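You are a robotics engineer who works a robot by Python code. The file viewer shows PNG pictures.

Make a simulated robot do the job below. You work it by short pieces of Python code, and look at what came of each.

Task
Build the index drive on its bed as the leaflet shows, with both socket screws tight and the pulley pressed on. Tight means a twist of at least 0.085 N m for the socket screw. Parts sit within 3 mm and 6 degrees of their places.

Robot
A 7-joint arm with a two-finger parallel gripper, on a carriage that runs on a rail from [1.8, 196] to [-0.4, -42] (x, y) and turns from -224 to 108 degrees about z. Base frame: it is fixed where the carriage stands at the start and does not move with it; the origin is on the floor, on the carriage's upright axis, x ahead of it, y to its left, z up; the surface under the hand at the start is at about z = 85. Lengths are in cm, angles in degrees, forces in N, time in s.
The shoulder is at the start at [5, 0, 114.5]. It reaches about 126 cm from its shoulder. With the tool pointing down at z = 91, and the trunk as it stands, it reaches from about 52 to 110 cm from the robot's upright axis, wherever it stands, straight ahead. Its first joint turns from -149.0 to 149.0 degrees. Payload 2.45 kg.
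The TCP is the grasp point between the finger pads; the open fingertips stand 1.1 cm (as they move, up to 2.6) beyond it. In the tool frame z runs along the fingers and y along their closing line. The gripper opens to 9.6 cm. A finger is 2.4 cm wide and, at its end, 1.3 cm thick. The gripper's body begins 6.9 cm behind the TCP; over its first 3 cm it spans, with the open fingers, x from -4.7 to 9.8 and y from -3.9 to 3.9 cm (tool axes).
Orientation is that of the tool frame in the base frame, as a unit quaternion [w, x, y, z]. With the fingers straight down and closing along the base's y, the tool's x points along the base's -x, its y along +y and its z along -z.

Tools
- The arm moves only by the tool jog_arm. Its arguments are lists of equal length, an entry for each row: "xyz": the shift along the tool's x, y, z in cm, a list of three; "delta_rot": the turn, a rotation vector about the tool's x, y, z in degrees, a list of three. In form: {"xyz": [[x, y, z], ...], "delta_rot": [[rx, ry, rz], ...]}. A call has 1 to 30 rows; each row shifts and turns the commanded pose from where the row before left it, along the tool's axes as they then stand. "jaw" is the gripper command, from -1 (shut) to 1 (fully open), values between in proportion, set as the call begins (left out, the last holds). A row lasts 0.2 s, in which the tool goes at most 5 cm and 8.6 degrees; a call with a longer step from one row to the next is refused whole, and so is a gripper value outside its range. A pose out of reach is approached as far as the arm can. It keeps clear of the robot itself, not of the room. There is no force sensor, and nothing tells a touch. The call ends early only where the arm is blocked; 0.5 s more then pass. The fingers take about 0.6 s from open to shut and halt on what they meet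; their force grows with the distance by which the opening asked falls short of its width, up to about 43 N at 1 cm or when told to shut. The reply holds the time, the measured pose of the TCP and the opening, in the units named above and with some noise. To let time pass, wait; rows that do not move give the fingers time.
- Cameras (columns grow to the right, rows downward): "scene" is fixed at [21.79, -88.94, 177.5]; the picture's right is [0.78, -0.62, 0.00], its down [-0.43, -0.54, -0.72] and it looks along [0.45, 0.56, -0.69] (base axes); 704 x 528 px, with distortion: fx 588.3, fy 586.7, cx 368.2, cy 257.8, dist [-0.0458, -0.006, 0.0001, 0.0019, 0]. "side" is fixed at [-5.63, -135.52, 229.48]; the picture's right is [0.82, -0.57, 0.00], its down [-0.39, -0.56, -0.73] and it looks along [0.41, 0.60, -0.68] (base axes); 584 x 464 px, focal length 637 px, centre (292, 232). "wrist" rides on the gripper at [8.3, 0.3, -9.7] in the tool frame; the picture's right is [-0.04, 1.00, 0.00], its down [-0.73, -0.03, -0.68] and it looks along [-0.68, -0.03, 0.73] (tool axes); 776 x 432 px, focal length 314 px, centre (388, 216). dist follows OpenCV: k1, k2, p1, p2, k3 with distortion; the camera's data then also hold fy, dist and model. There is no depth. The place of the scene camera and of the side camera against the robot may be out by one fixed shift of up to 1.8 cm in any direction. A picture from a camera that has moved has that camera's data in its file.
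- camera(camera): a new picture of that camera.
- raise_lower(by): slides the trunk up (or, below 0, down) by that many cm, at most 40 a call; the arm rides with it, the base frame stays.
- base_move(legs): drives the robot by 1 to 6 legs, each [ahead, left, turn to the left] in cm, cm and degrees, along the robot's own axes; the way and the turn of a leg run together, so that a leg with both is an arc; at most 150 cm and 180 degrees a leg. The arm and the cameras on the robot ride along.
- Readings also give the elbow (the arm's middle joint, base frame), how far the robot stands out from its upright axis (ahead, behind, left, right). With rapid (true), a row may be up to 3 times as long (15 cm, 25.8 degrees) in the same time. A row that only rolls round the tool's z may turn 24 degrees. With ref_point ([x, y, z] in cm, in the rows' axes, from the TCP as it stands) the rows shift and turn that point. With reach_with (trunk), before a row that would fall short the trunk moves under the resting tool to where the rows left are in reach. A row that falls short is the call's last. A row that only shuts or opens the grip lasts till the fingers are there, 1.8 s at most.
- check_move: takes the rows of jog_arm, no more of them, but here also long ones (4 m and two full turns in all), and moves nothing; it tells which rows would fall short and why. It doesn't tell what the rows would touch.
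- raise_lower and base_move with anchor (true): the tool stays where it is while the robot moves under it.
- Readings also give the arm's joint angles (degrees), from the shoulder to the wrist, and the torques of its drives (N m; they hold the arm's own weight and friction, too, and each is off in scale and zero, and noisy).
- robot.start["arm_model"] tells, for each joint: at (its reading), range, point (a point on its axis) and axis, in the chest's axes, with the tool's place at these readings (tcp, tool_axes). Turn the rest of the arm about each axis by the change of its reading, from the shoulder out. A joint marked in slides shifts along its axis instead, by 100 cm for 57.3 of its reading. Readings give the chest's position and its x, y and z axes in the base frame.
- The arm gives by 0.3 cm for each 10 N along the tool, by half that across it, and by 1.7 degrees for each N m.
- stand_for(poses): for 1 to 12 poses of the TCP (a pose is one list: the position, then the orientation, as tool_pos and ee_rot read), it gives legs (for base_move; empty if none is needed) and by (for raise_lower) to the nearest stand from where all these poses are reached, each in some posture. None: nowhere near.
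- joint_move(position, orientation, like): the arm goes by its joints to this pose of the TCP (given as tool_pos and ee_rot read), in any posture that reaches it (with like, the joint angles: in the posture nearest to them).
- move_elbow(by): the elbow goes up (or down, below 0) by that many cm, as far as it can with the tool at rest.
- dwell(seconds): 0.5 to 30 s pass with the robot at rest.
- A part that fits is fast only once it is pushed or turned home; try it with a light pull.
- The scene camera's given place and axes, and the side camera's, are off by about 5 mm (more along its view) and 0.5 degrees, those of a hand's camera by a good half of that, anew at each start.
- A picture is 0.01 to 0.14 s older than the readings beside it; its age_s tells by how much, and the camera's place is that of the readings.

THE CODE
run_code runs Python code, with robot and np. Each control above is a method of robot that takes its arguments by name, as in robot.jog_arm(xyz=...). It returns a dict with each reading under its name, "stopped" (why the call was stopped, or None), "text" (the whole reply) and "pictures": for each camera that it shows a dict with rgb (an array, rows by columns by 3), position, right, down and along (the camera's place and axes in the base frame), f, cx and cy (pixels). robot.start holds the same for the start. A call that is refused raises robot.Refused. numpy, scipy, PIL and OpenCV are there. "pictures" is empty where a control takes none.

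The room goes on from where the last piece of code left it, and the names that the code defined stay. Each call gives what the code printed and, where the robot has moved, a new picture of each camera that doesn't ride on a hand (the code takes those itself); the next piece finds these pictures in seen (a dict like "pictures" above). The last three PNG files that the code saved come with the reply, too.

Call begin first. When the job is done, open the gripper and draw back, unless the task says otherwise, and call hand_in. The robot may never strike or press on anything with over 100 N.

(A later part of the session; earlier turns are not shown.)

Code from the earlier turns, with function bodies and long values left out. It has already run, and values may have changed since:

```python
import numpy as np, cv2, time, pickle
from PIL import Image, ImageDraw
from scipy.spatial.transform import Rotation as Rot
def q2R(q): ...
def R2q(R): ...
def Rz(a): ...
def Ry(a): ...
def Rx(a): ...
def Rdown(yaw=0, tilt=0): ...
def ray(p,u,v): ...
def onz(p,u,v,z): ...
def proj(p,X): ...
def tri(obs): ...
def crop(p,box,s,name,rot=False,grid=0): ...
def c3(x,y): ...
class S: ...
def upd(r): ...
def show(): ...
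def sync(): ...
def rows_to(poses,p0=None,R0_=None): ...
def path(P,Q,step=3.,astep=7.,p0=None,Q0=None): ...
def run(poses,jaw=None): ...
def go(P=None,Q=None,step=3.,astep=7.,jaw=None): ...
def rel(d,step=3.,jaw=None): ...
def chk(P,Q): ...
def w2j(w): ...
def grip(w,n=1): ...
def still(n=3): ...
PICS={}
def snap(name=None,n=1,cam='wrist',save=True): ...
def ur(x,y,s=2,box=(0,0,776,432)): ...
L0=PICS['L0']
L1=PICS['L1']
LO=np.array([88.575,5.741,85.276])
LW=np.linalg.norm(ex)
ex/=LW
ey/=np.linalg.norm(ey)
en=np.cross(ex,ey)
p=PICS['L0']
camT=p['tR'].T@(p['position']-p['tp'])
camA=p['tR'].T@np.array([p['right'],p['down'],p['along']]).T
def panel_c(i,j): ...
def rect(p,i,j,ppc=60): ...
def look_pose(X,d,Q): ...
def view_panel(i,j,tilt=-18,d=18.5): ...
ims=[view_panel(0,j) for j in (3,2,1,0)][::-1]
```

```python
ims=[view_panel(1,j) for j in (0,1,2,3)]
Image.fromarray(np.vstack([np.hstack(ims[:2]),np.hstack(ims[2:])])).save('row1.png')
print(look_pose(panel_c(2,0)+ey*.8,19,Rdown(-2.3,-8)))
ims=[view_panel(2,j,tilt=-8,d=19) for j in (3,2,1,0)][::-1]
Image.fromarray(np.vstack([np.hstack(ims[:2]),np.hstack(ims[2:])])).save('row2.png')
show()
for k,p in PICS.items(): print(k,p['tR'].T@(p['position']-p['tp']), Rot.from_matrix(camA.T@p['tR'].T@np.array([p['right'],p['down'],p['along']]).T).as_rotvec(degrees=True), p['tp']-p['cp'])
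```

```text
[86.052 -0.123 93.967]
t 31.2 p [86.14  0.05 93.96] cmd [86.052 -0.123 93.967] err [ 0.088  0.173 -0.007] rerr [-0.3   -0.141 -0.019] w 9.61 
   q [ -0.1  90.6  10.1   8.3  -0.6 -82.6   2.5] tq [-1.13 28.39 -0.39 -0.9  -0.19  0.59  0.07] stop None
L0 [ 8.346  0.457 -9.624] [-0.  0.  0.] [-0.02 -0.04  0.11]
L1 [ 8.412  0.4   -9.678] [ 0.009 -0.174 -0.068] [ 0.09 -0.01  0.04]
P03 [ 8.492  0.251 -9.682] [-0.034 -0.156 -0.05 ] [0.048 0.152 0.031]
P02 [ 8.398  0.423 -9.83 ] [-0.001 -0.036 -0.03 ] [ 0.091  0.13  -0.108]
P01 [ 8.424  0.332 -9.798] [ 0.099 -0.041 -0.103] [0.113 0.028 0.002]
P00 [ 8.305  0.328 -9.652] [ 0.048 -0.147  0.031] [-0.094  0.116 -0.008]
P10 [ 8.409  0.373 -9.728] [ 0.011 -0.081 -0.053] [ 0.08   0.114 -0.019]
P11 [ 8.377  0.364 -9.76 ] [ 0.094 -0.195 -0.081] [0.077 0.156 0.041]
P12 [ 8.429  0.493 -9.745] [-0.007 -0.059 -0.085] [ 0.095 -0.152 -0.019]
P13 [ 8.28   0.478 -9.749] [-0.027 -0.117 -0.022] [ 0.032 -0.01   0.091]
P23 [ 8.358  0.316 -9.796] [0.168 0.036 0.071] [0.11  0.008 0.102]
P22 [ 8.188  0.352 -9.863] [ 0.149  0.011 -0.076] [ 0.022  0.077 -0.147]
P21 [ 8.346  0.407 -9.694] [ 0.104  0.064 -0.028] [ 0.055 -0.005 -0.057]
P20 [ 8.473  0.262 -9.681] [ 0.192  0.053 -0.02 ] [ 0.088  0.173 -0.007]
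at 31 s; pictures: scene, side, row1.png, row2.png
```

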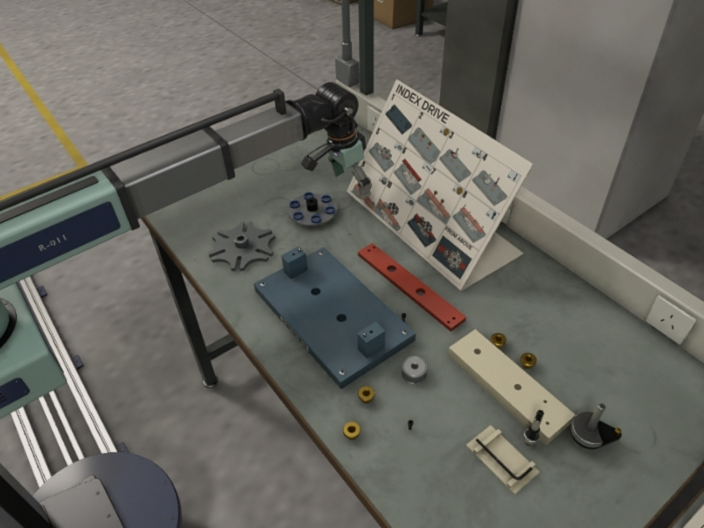

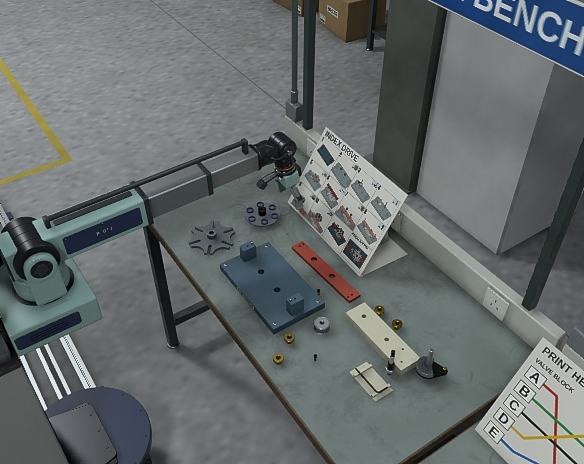

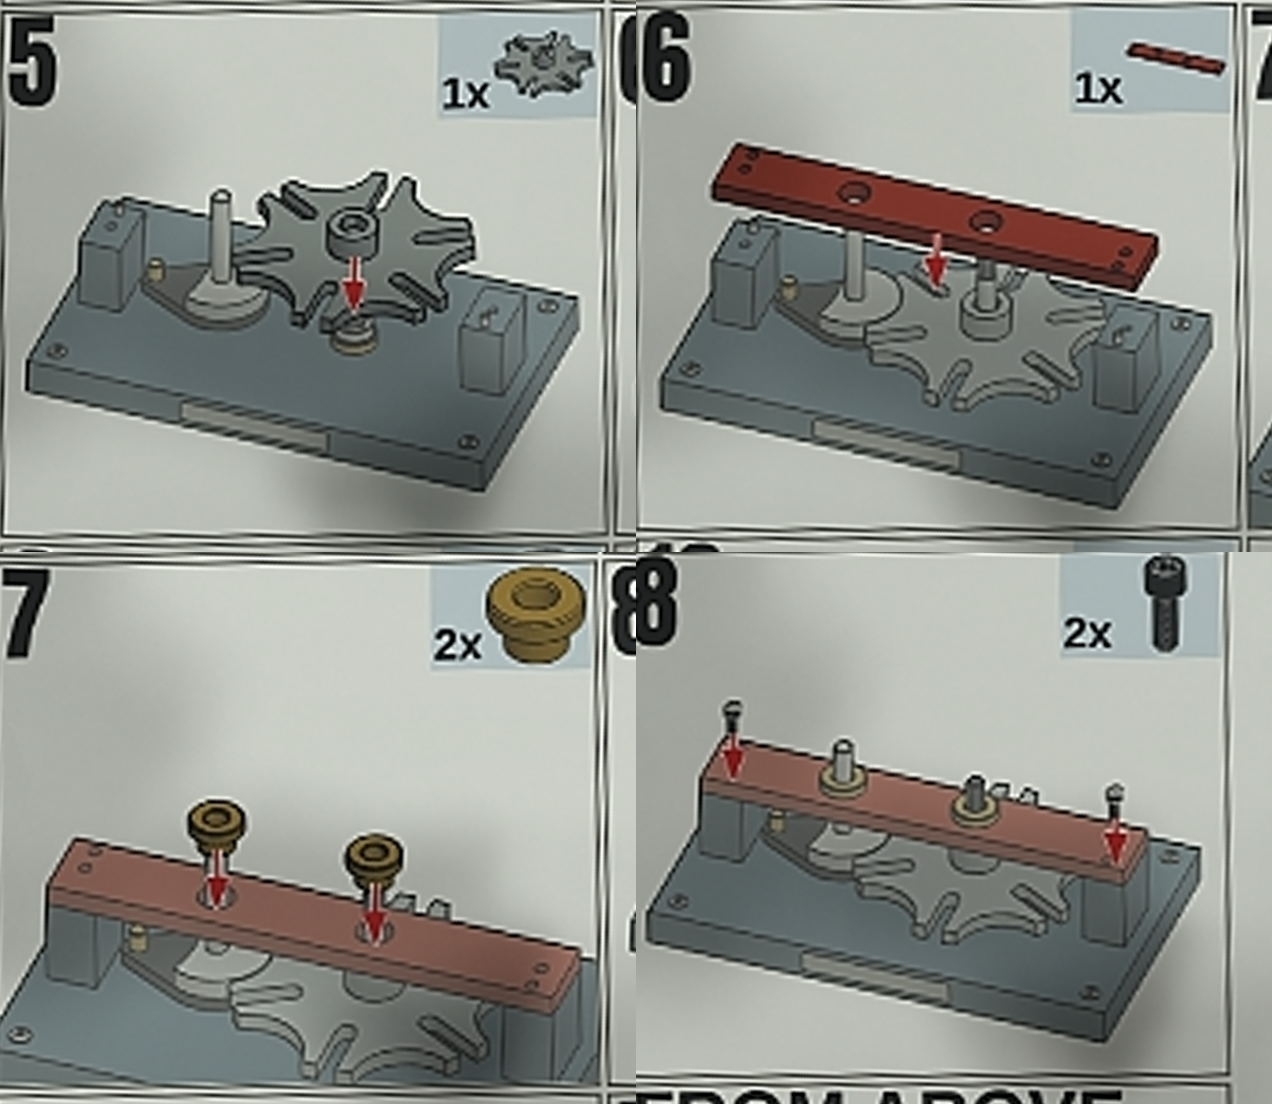

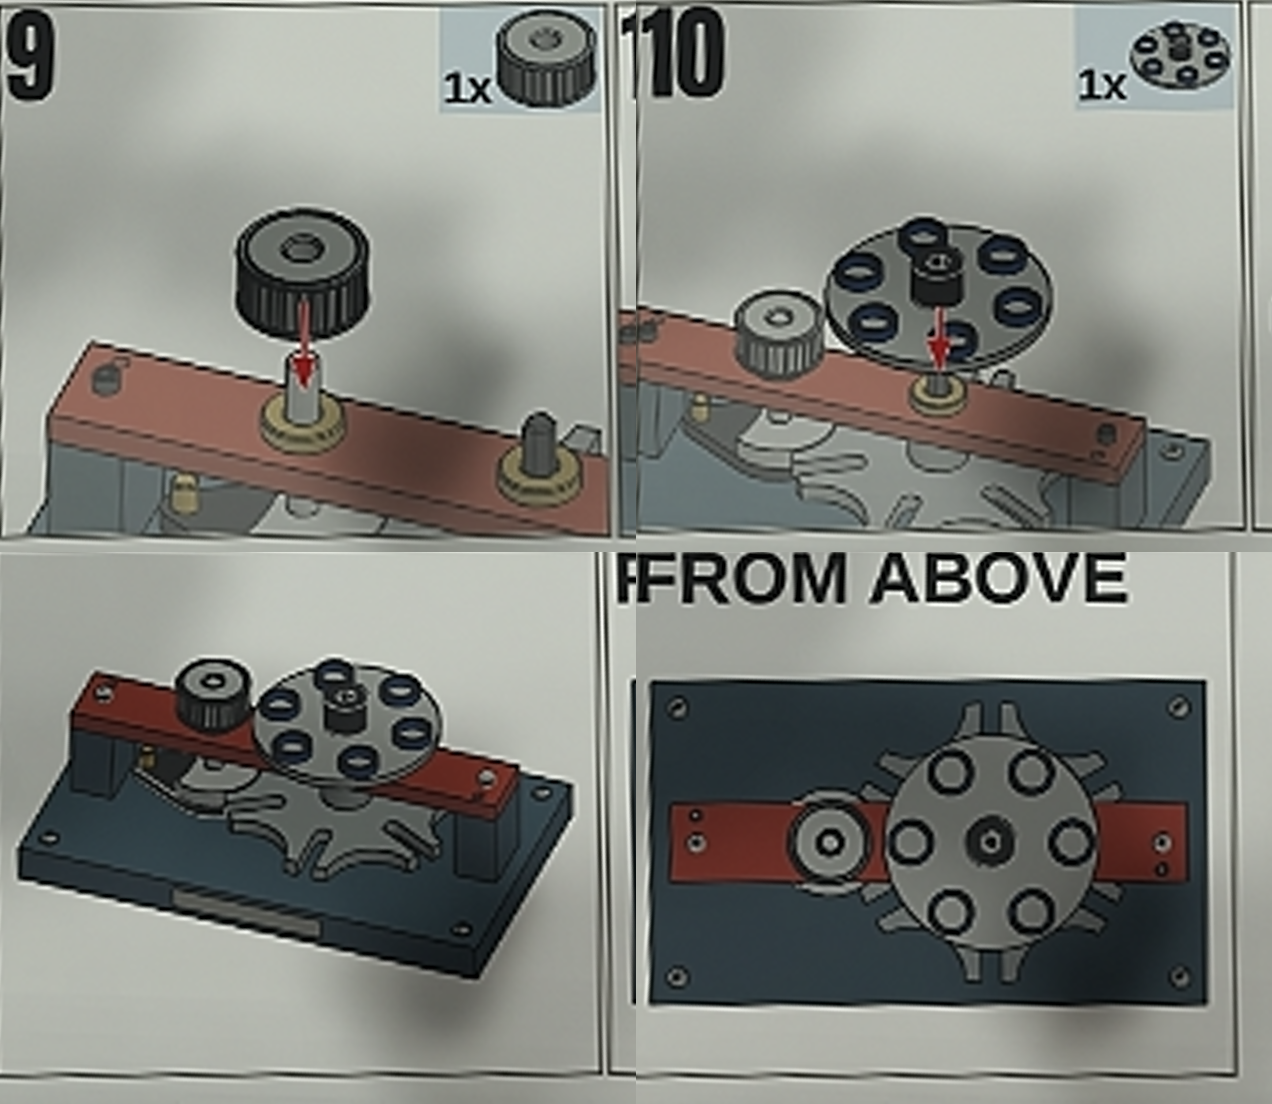

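```python
for k,p in PICS.items(): print(k,p['cR'].T@(p['position']-p['cp']), Rot.from_matrix(camA.T@p['cR'].T@np.array([p['right'],p['down'],p['along']]).T).as_rotvec(degrees=True))
for i in range(4):
    still(1); p=robot.camera(camera='wrist')['pictures']['wrist']; print(S.p,p['position'],p['along'])
go([80,0,104],Rdown(0,0)); 
go([70,-22,104],Rdown(0,10)); still(1); show(); snap('B0',n=3)
```

```text
L0 [ 8.336  0.41  -9.728] [-0.043  0.045 -0.32 ]
L1 [ 8.321  0.35  -9.68 ] [-0.026  0.009 -0.205]
P03 [ 8.456  0.369 -9.689] [-0.102  0.001 -0.001]
P02 [ 8.364  0.521 -9.691] [-0.069  0.121  0.018]
P01 [ 8.349  0.349 -9.738] [-0.083  0.031  0.02 ]
P00 [ 8.414  0.406 -9.665] [-0.02   0.01   0.079]
P10 [ 8.355  0.456 -9.677] [-0.057  0.076 -0.004]
P11 [ 8.309  0.488 -9.767] [ 0.026 -0.038 -0.033]
P12 [ 8.352  0.309 -9.686] [-0.075  0.098 -0.037]
P13 [ 8.234  0.434 -9.816] [-0.095  0.04   0.026]
P23 [ 8.262  0.375 -9.858] [ 0.003 -0.16  -0.141]
P22 [ 8.216  0.476 -9.69 ] [-0.016 -0.185 -0.288]
P21 [ 8.325  0.451 -9.605] [-0.06  -0.132 -0.24 ]
P20 [ 8.42   0.485 -9.639] [ 0.028 -0.144 -0.232]
[86.14  0.05 93.96] [ 76.4    0.75 102.34] [ 0.773 -0.061 -0.632]
[86.14  0.05 93.96] [ 76.4    0.75 102.34] [ 0.773 -0.061 -0.632]
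[86.14  0.05 93.96] [ 76.41   0.75 102.34] [ 0.773 -0.061 -0.632]
[86.14  0.05 93.96] [ 76.4    0.75 102.34] [ 0.773 -0.061 -0.632]
t 37.6 p [ 70.01 -21.98 103.94] cmd [ 70. -22. 104.] err [ 0.01  0.02 -0.06] rerr [ 0.    -0.244  0.   ] w 9.61 
   q [  17.7   98.5    8.5    6.9   -3.1 -107.7  -18.4] tq [-1.48 25.79  5.17  3.51 -0.3   0.21  0.08] stop None
at 38 s; pictures: scene, side, B0.png
```

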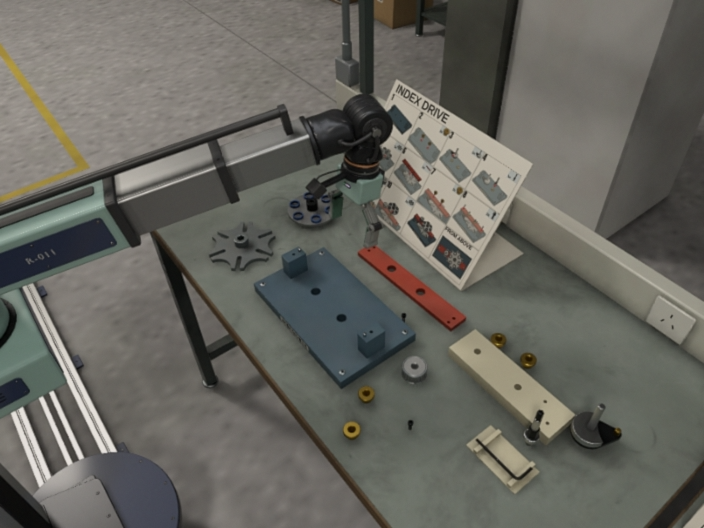

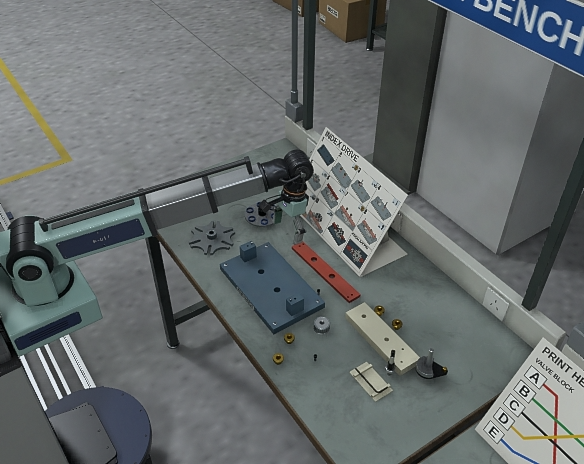

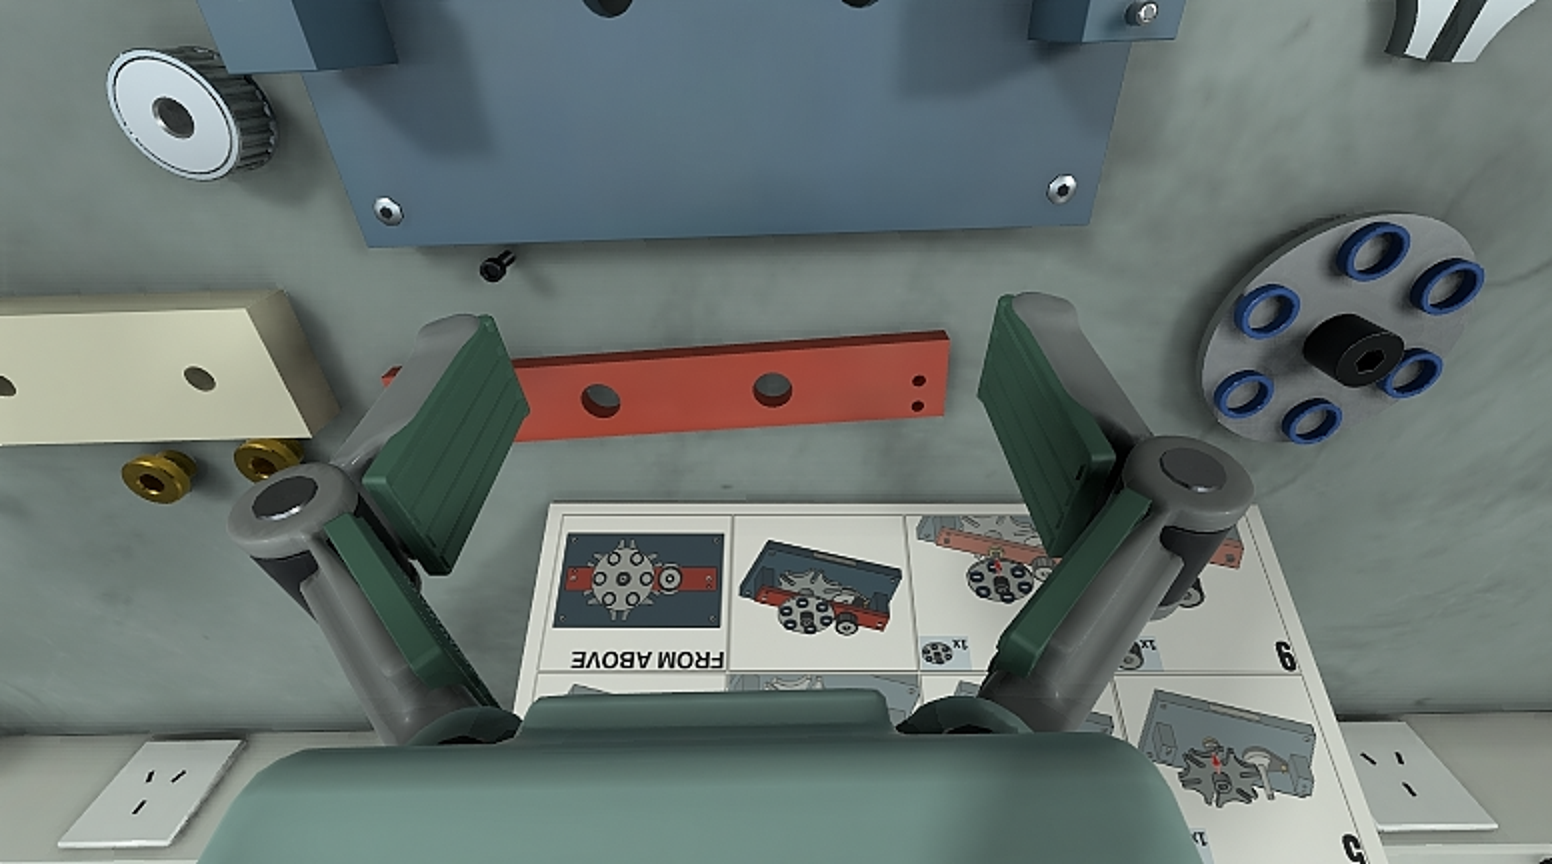

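```python
go([70,-22,108],Rdown(0,0))
r=upd(robot.base_move(legs=[[0,-20,0]])); print(r['text']); still(1); sync()
go([70,-42,108],Rdown(0,0)); still(1); show()
go([66,-66,104],Rdown(0,10)); still(1); show(); snap('S0',n=3)
go([56,-44,104],Rdown(0,10)); still(1); show(); snap('S1',n=3)
go([56,-22,104],Rdown(0,10)); still(1); show(); snap('S2',n=3)
```

```text
time: 40.4
tool_pos: [69.88, -41.99, 107.98]
ee_rot: [0.0, 0.0, 1.0, 0.0]
grip_width: 9.61
joint angles: [18.6, 102.5, 7.7, 6.2, 0.1, -102.4, -18.6]
joint torques: [-1.33, 24.86, 7.41, 5.66, -0.22, 0.38, 0.04]
elbow: [60.92, -38.9, 127.44]
trunk travel left (down, up): [-65.0, 6.0]
robot x, y, heading: [-0.46, -19.94, 0.0]
stands out: [74.8, 26.7, 237.1, 43.1]
chest position: [-0.14, -20.01, 114.42]
chest axes: [[1.0, -0.0001, -0.0002], [0.0001, 1.0, 0.0], [0.0002, 0.0, 1.0]]
t 41.9 p [ 69.89 -41.99 107.83] cmd [ 70. -42. 108.] err [-0.11  0.01 -0.17] rerr [0. 0. 0.] w 9.61 
   q [  18.6  102.4    7.7    6.2    0.1 -102.3  -18.6] tq [-1.34 24.52  7.32  5.88 -0.19  0.37  0.07] stop None
t 44.7 p [ 65.91 -65.89 104.06] cmd [ 66. -66. 104.] err [-0.09  0.11  0.06] rerr [ 0.228 -0.13  -0.02 ] w 9.61 
   q [  35.3   97.7   10.5    9.    -5.8 -105.7  -36.5] tq [-1.71 28.04  4.67  2.59 -0.36  0.2   0.03] stop None
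t 47.6 p [ 55.81 -43.98 103.85] cmd [ 56. -44. 104.] err [-0.19  0.02 -0.15] rerr [ 0.228 -0.13  -0.02 ] w 9.61 
   q [  23.7  100.1    4.9    3.5   -4.  -109.1  -24.7] tq [-1.59 20.72  6.11  4.29 -0.25  0.1   0.01] stop None
t 50.3 p [ 56.06 -22.13 103.98] cmd [ 56. -22. 104.] err [ 0.06 -0.13 -0.02] rerr [ 0.114 -0.13  -0.01 ] w 9.61 
   q [   2.1  101.1    3.5    2.2   -0.2 -110.9   -2.2] tq [-1.19 19.69  6.86  5.24 -0.17  0.14  0.05] stop None
at 50 s; pictures: scene, side, S0.png, S1.png, S2.png
```

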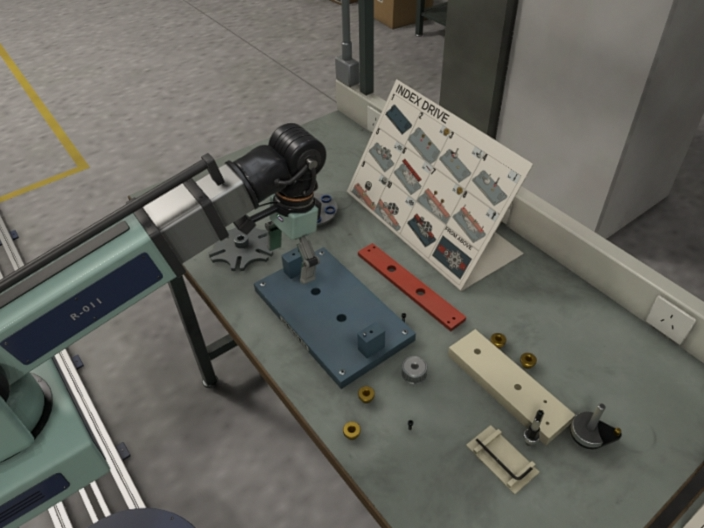

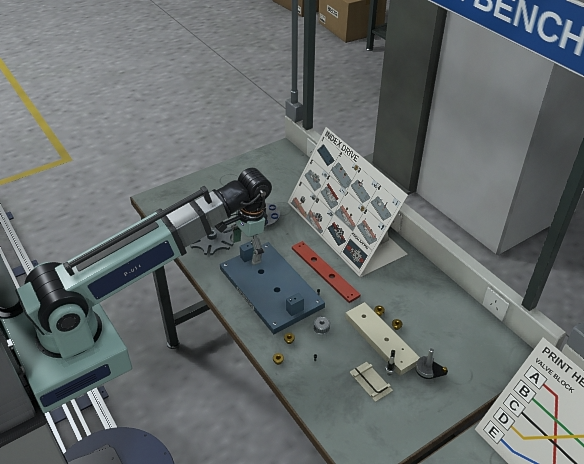

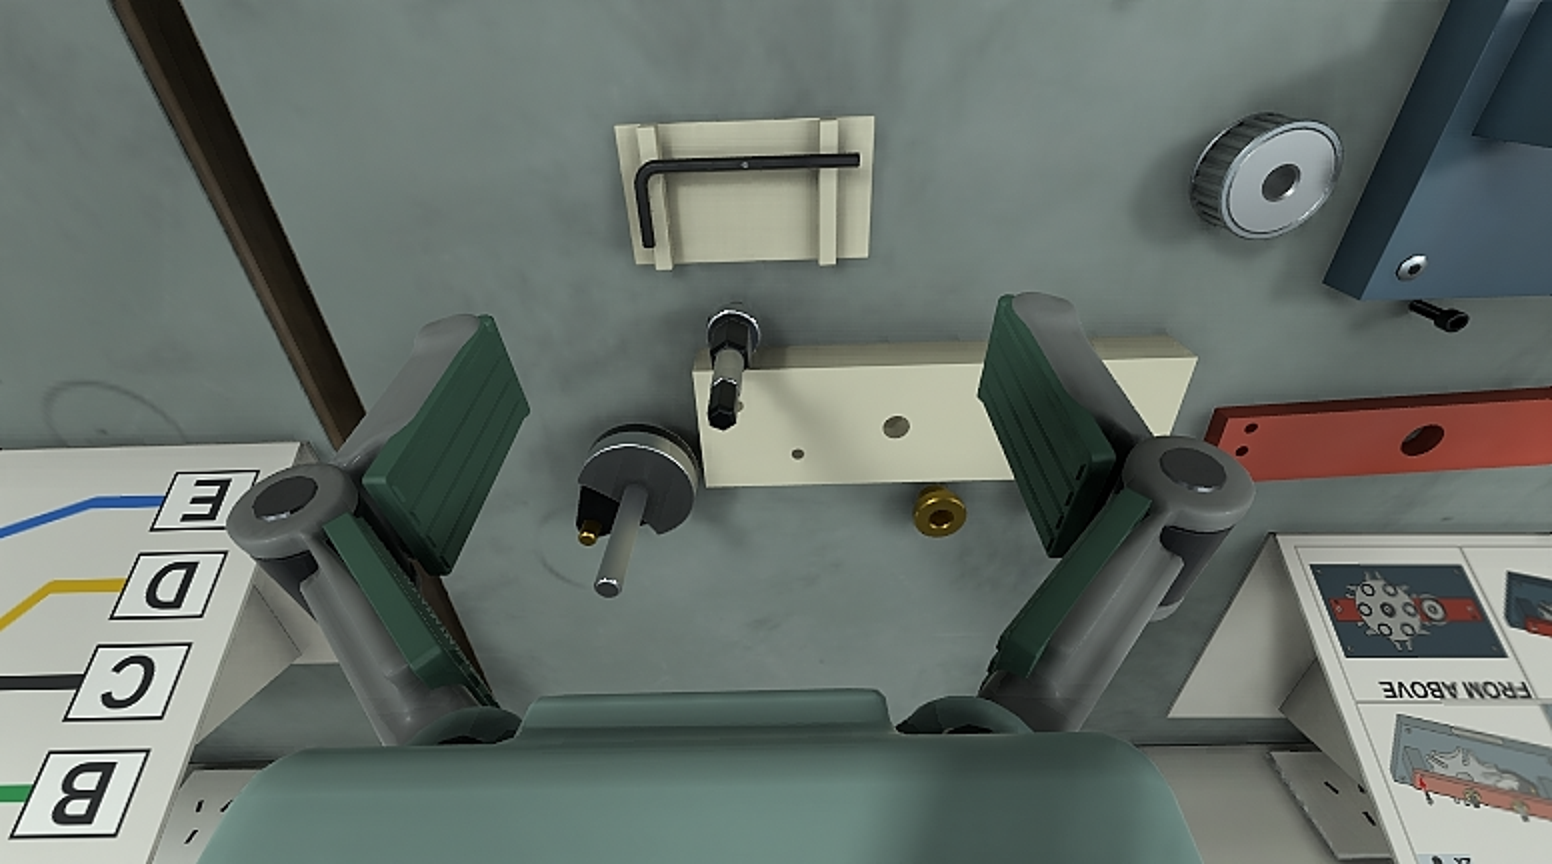

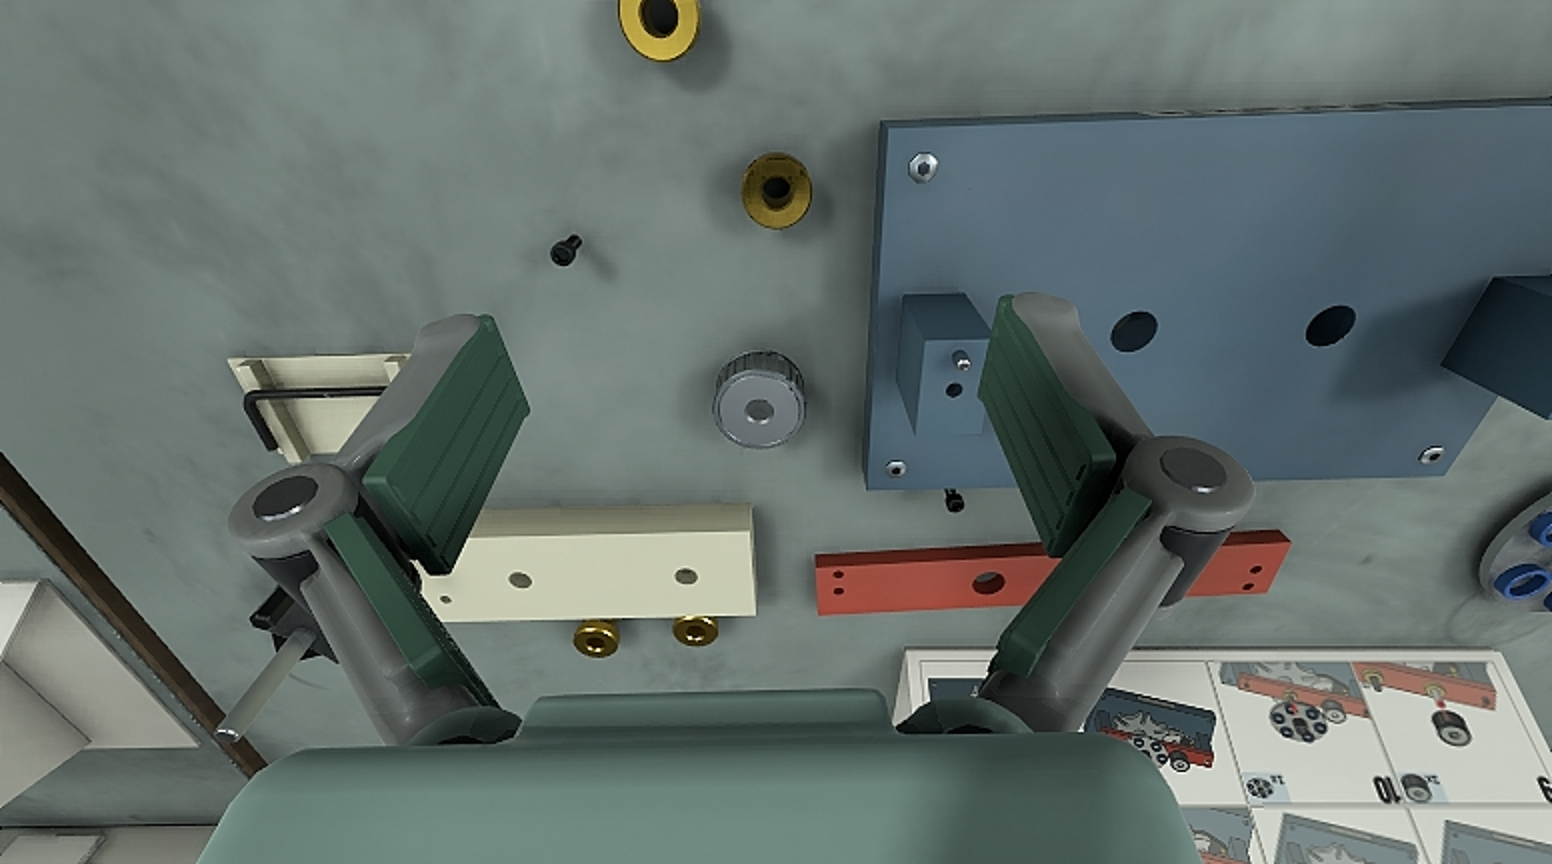

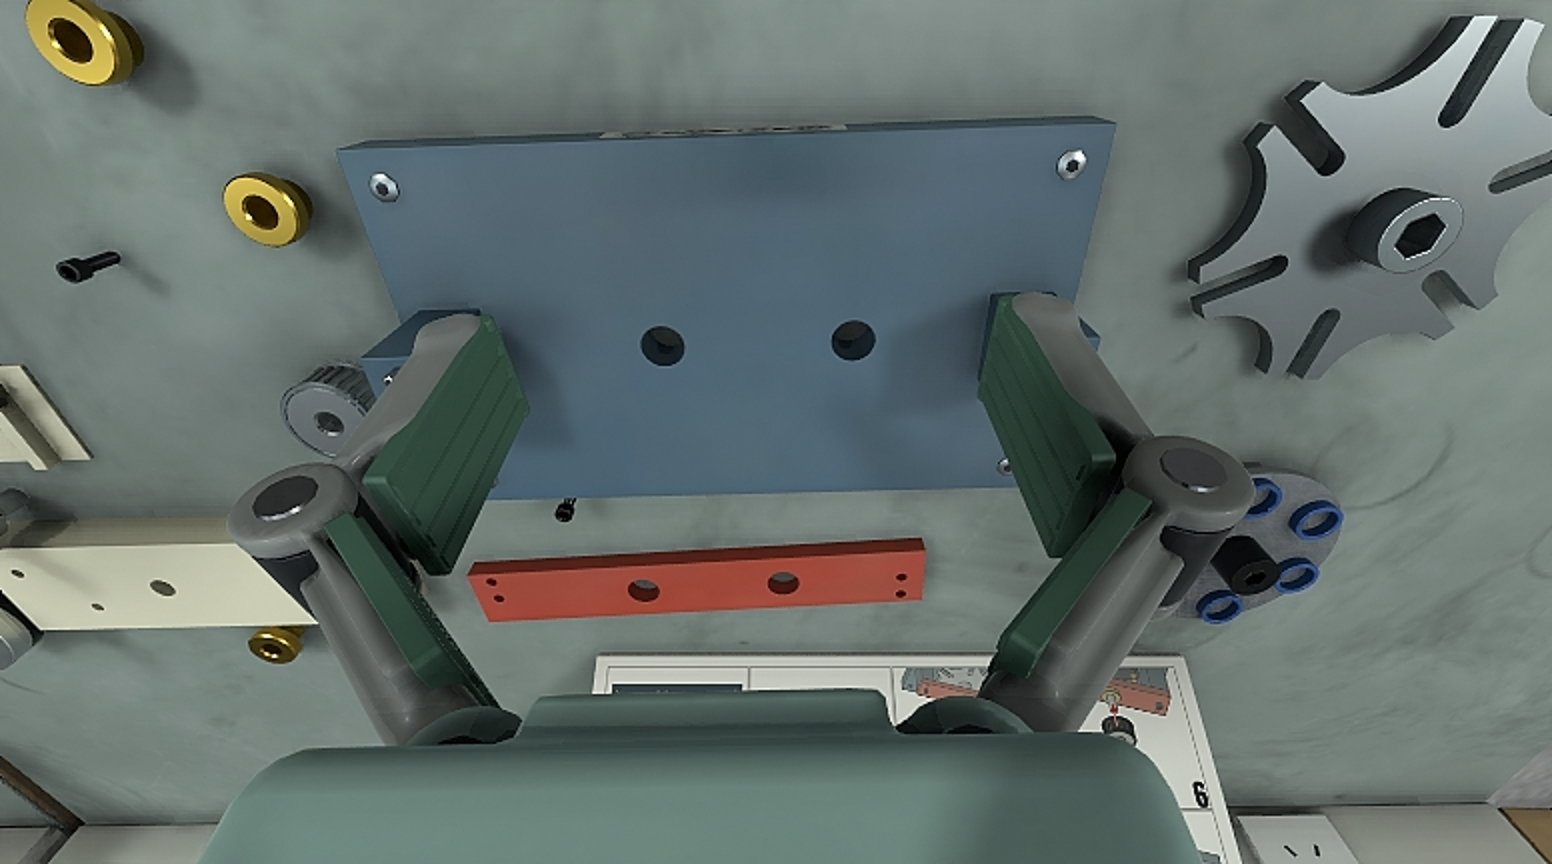

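```python
camT=np.array([8.35,0.40,-9.71])
S2=PICS['S2'];S1=PICS['S1'];B0=PICS['B0'];S0=PICS['S0']
def h(x,y): return (x/2-.25,y/2-.25)
print('h2',tri([(S2,*h(662,346)),(S1,*h(1134,331))]))
print('h1',tri([(S2,*h(853,340)),(S1,*h(1330,326))]))
print('FR',tri([(S2,*h(337,150)),(S1,*h(886,127))]))
print('BR',tri([(B0,*h(368,247)),(S1,*h(869,489))]))
print('BL',tri([(B0,*h(1089,224)),(S1,*h(1446,475))]))
print('pin R',tri([(S2,*h(389,380)),(S1,*h(963,362))]))
C=np.array([62.5,-24.5,87])
names=[]
for k,(yaw,tilt) in enumerate([(0,5),(-45,5),(-90,5),(-135,5),(-90,-10),(0,-15),(45,5),(90,5),(135,5),(90,-10)]):
    Q=Rdown(yaw,tilt); P=look_pose(C,27,Q)+Rz(yaw)@np.array([3,0,0])
    if P[2]<98.5: P[2]=98.5
    go(P,Q,step=4,astep=8); still(1); snap('C%d'%k,n=2,save=False); print(k,P,S.q,S.p-S.cp)
ims=[PICS['C%d'%k]['rgb'] for k in range(10)]
Image.fromarray(np.vstack([np.hstack(ims[i:i+2]) for i in range(0,6,2)])).save('c1.png')
Image.fromarray(np.vstack([np.hstack(ims[i:i+2]) for i in range(6,10,2)])).save('c2.png')
```

```text
h2 (array([ 61.893, -27.756,  87.796]), [0.021, 0.021])
h1 (array([ 61.986, -18.753,  87.723]), [0.007, 0.007])
FR (array([ 52.897, -39.693,  87.562]), [0.049, 0.049])
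BR (array([ 70.77 , -39.681,  87.796]), [0.034, 0.034])
BL (array([71.062, -8.659, 87.604]), [0.016, 0.016])
pin R (array([ 60.299, -37.221,  93.492]), [0.03, 0.03])
0 [ 56.422 -24.158  98.5  ] [   4.4   95.8    2.9    1.6   -0.3 -100.7   -4.5] [ 0.028 -0.002 -0.09 ]
1 [ 58.444 -19.961  98.5  ] [  1.3  95.7   3.3   2.    3.4 -99.1  44.1] [ 0.036 -0.109 -0.14 ]
2 [ 62.842 -18.422  98.5  ] [  0.2  95.4   4.1   2.9   4.9 -95.5  90.3] [ 0.048  0.032 -0.07 ]
3 [ 67.039 -20.444  98.5  ] [  1.6  95.1   4.9   3.8   3.8 -91.6 133.5] [ 0.091 -0.026  0.01 ]
4 [ 62.842 -15.906  98.5  ] [ -7.8  95.1   4.2   3.1  -9.9 -96.3  96.8] [-0.002 -0.014 -0.26 ]
5 [ 53.235 -24.158  98.5  ] [ -0.2  96.2   0.3   0.1  -5.2 -83.5  25.5] [ 2.865  2.248 -0.06 ]
6 [ 57.961 -28.556  98.5  ] [   7.6   95.4    3.1    2.9   -1.3 -100.8  -27.4] [ 0.579  0.776 -0.31 ]
7 [ 62.158 -30.578  98.5  ] [  9.9  95.2   3.8   3.6  -3.9 -97.7 -75.2] [-0.768 -0.862 -0.23 ]
8 [ 66.556 -29.039  98.5  ] [   9.7   94.8    4.7    4.5   -3.3  -93.5 -119.8] [-0.576 -2.811 -0.48 ]
9 [ 62.158 -33.094  98.5  ] [ 17.9  94.9   3.3   3.1  10.9 -94.9 -81.7] [-1.938 -0.586 -0.35 ]
at 73 s; pictures: scene, side, c1.png, c2.png
```

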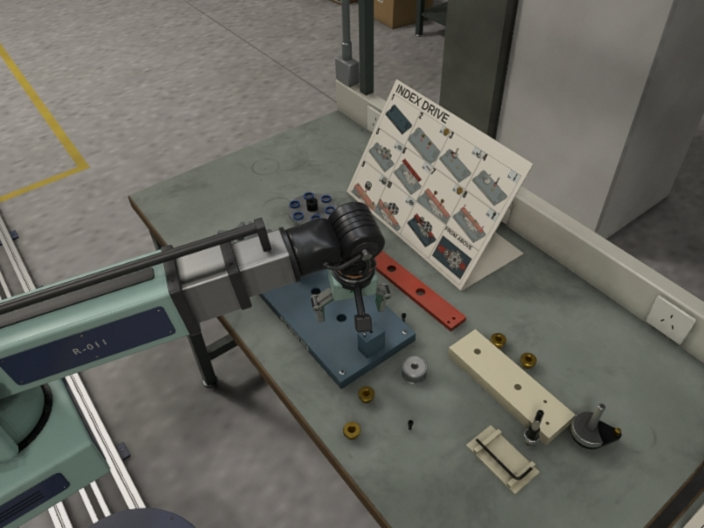

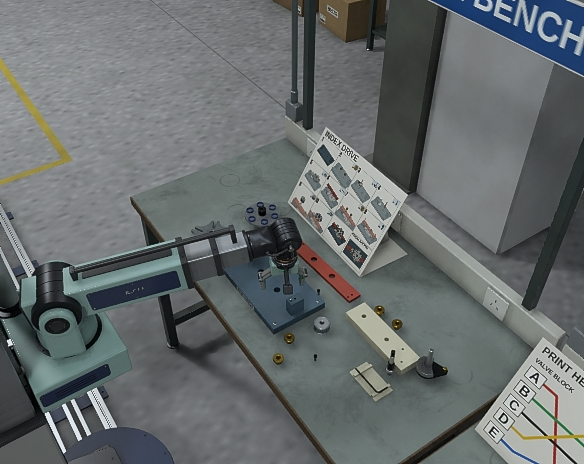

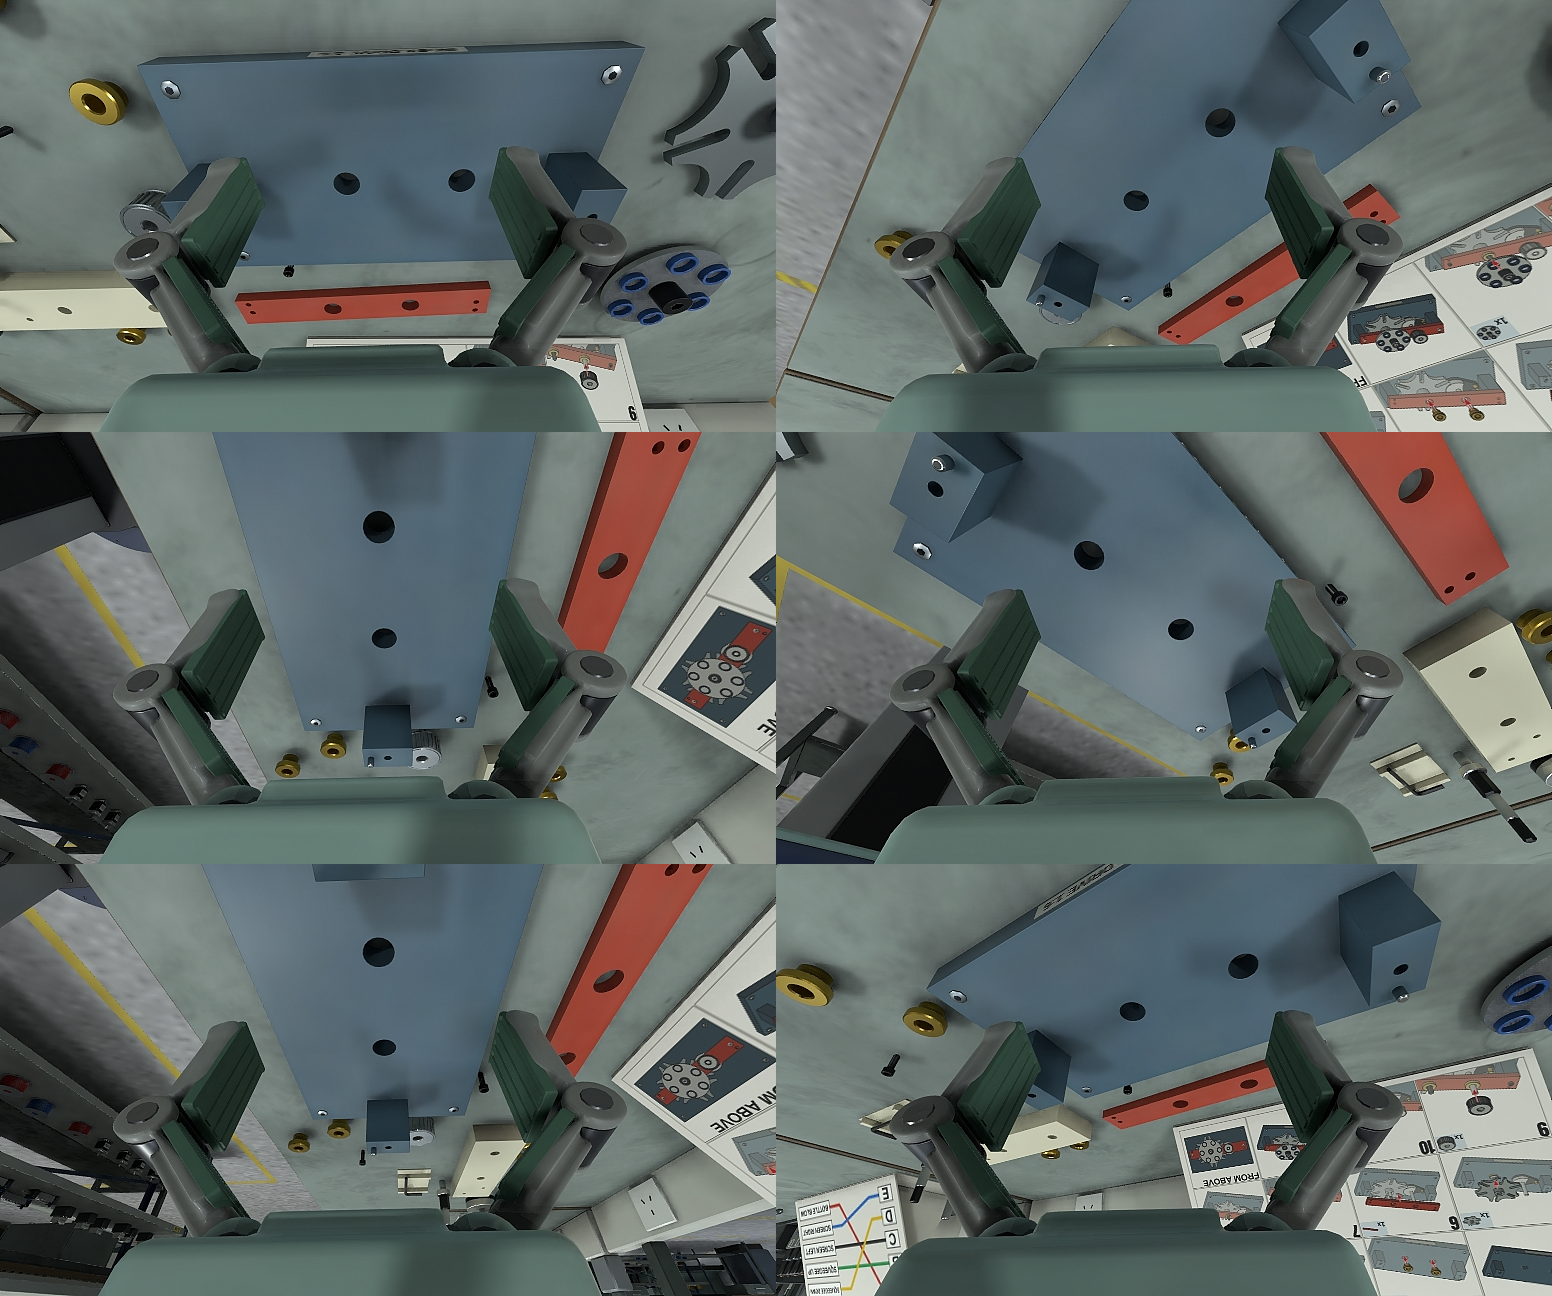

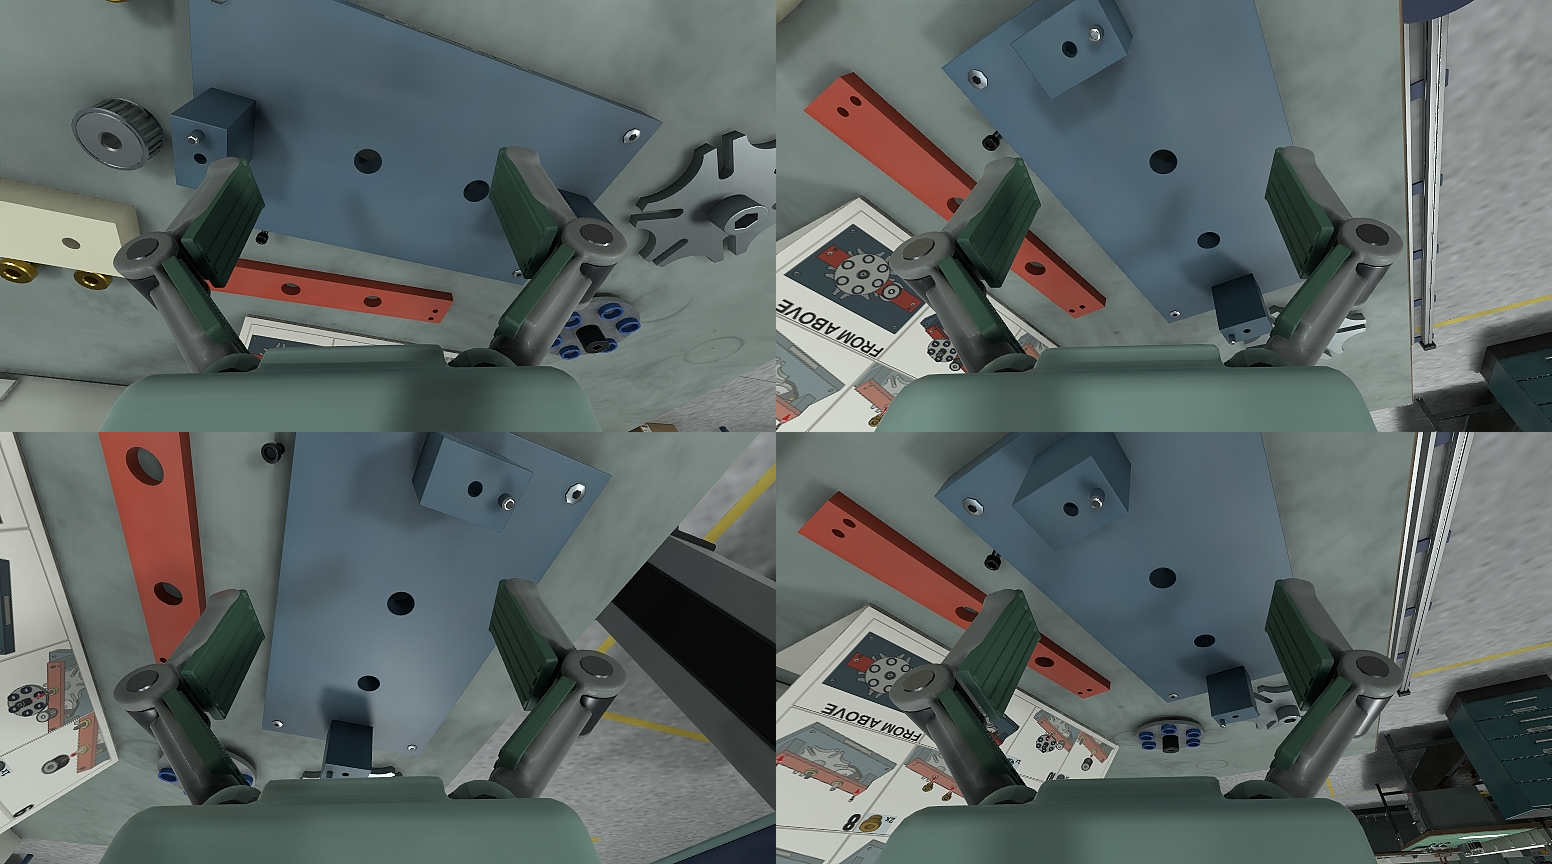

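```python
lib3=r'''
class Off(Exception): pass
def run(poses,jaw=None,tol=0.6,rtol=2.5,check=True):
    for i in range(0,len(poses),30):
        ch=poses[i:i+30]; xyz,rot=rows_to(ch)
        if check and (np.abs(xyz).max()>0 or np.abs(rot).max()>0):
            t=robot.check_move(xyz=xyz,delta_rot=rot)['text']
            if 'every row is in reach' not in t: raise Off(t)
        kw={} if jaw is None else dict(jaw=float(jaw))
        r=upd(robot.jog_arm(xyz=xyz,delta_rot=rot,**kw))
        S.cp,S.cR=np.array(ch[-1][0],float),ch[-1][1]
        if r['stopped']:
            sync(); raise Off('STOPPED '+str(r['stopped'])+' '+r['text'][:500])
        e=np.linalg.norm(S.p-S.cp); a=np.degrees(Rot.from_matrix(S.R@S.cR.T).magnitude())
        if e>tol or a>rtol or not r['text'].startswith('time'):
            raise Off('off by %.2f cm %.1f deg: %s'%(e,a,r['text'][:500]))
    return True
def go(P=None,Q=None,step=3.,astep=7.,jaw=None,**k):
    P=S.cp if P is None else P; Q=S.cR if Q is None else Q
    return run(path(P,Q,step,astep),jaw,**k)
def rel(d,step=3.,jaw=None,**k): return go(S.cp+np.array(d,float),None,step,jaw=jaw,**k)
'''
open('lib3.py','w').write(lib3); exec(lib3)
still(2); sync()
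go([62,-28,101],Rdown(90,0)); show()
C_=lambda k: PICS['C%d'%k]
a=crop(C_(1),(490,0,660,130),5,None,grid=10); b=crop(C_(3),(100,0,270,130),5,None,grid=10)
c=crop(C_(7),(210,0,380,130),5,None,grid=10); d=crop(C_(8),(400,0,570,130),5,None,grid=10)
Image.fromarray(np.vstack([np.hstack([a,b]),np.hstack([c,d])])).save('c1.png')
```

```text
t 75.7 p [ 62.06 -27.99 101.  ] cmd [ 62. -28. 101.] err [0.06 0.01 0.  ] rerr [-0.243 -0.081  0.   ] w 9.61 
   q [  7.8  98.1   3.6   3.4   0.  -98.  -97.9] tq [-1.51 20.82  4.45  3.4  -0.21  0.47  0.04] stop None
at 76 s; pictures: scene, side, c1.png
```

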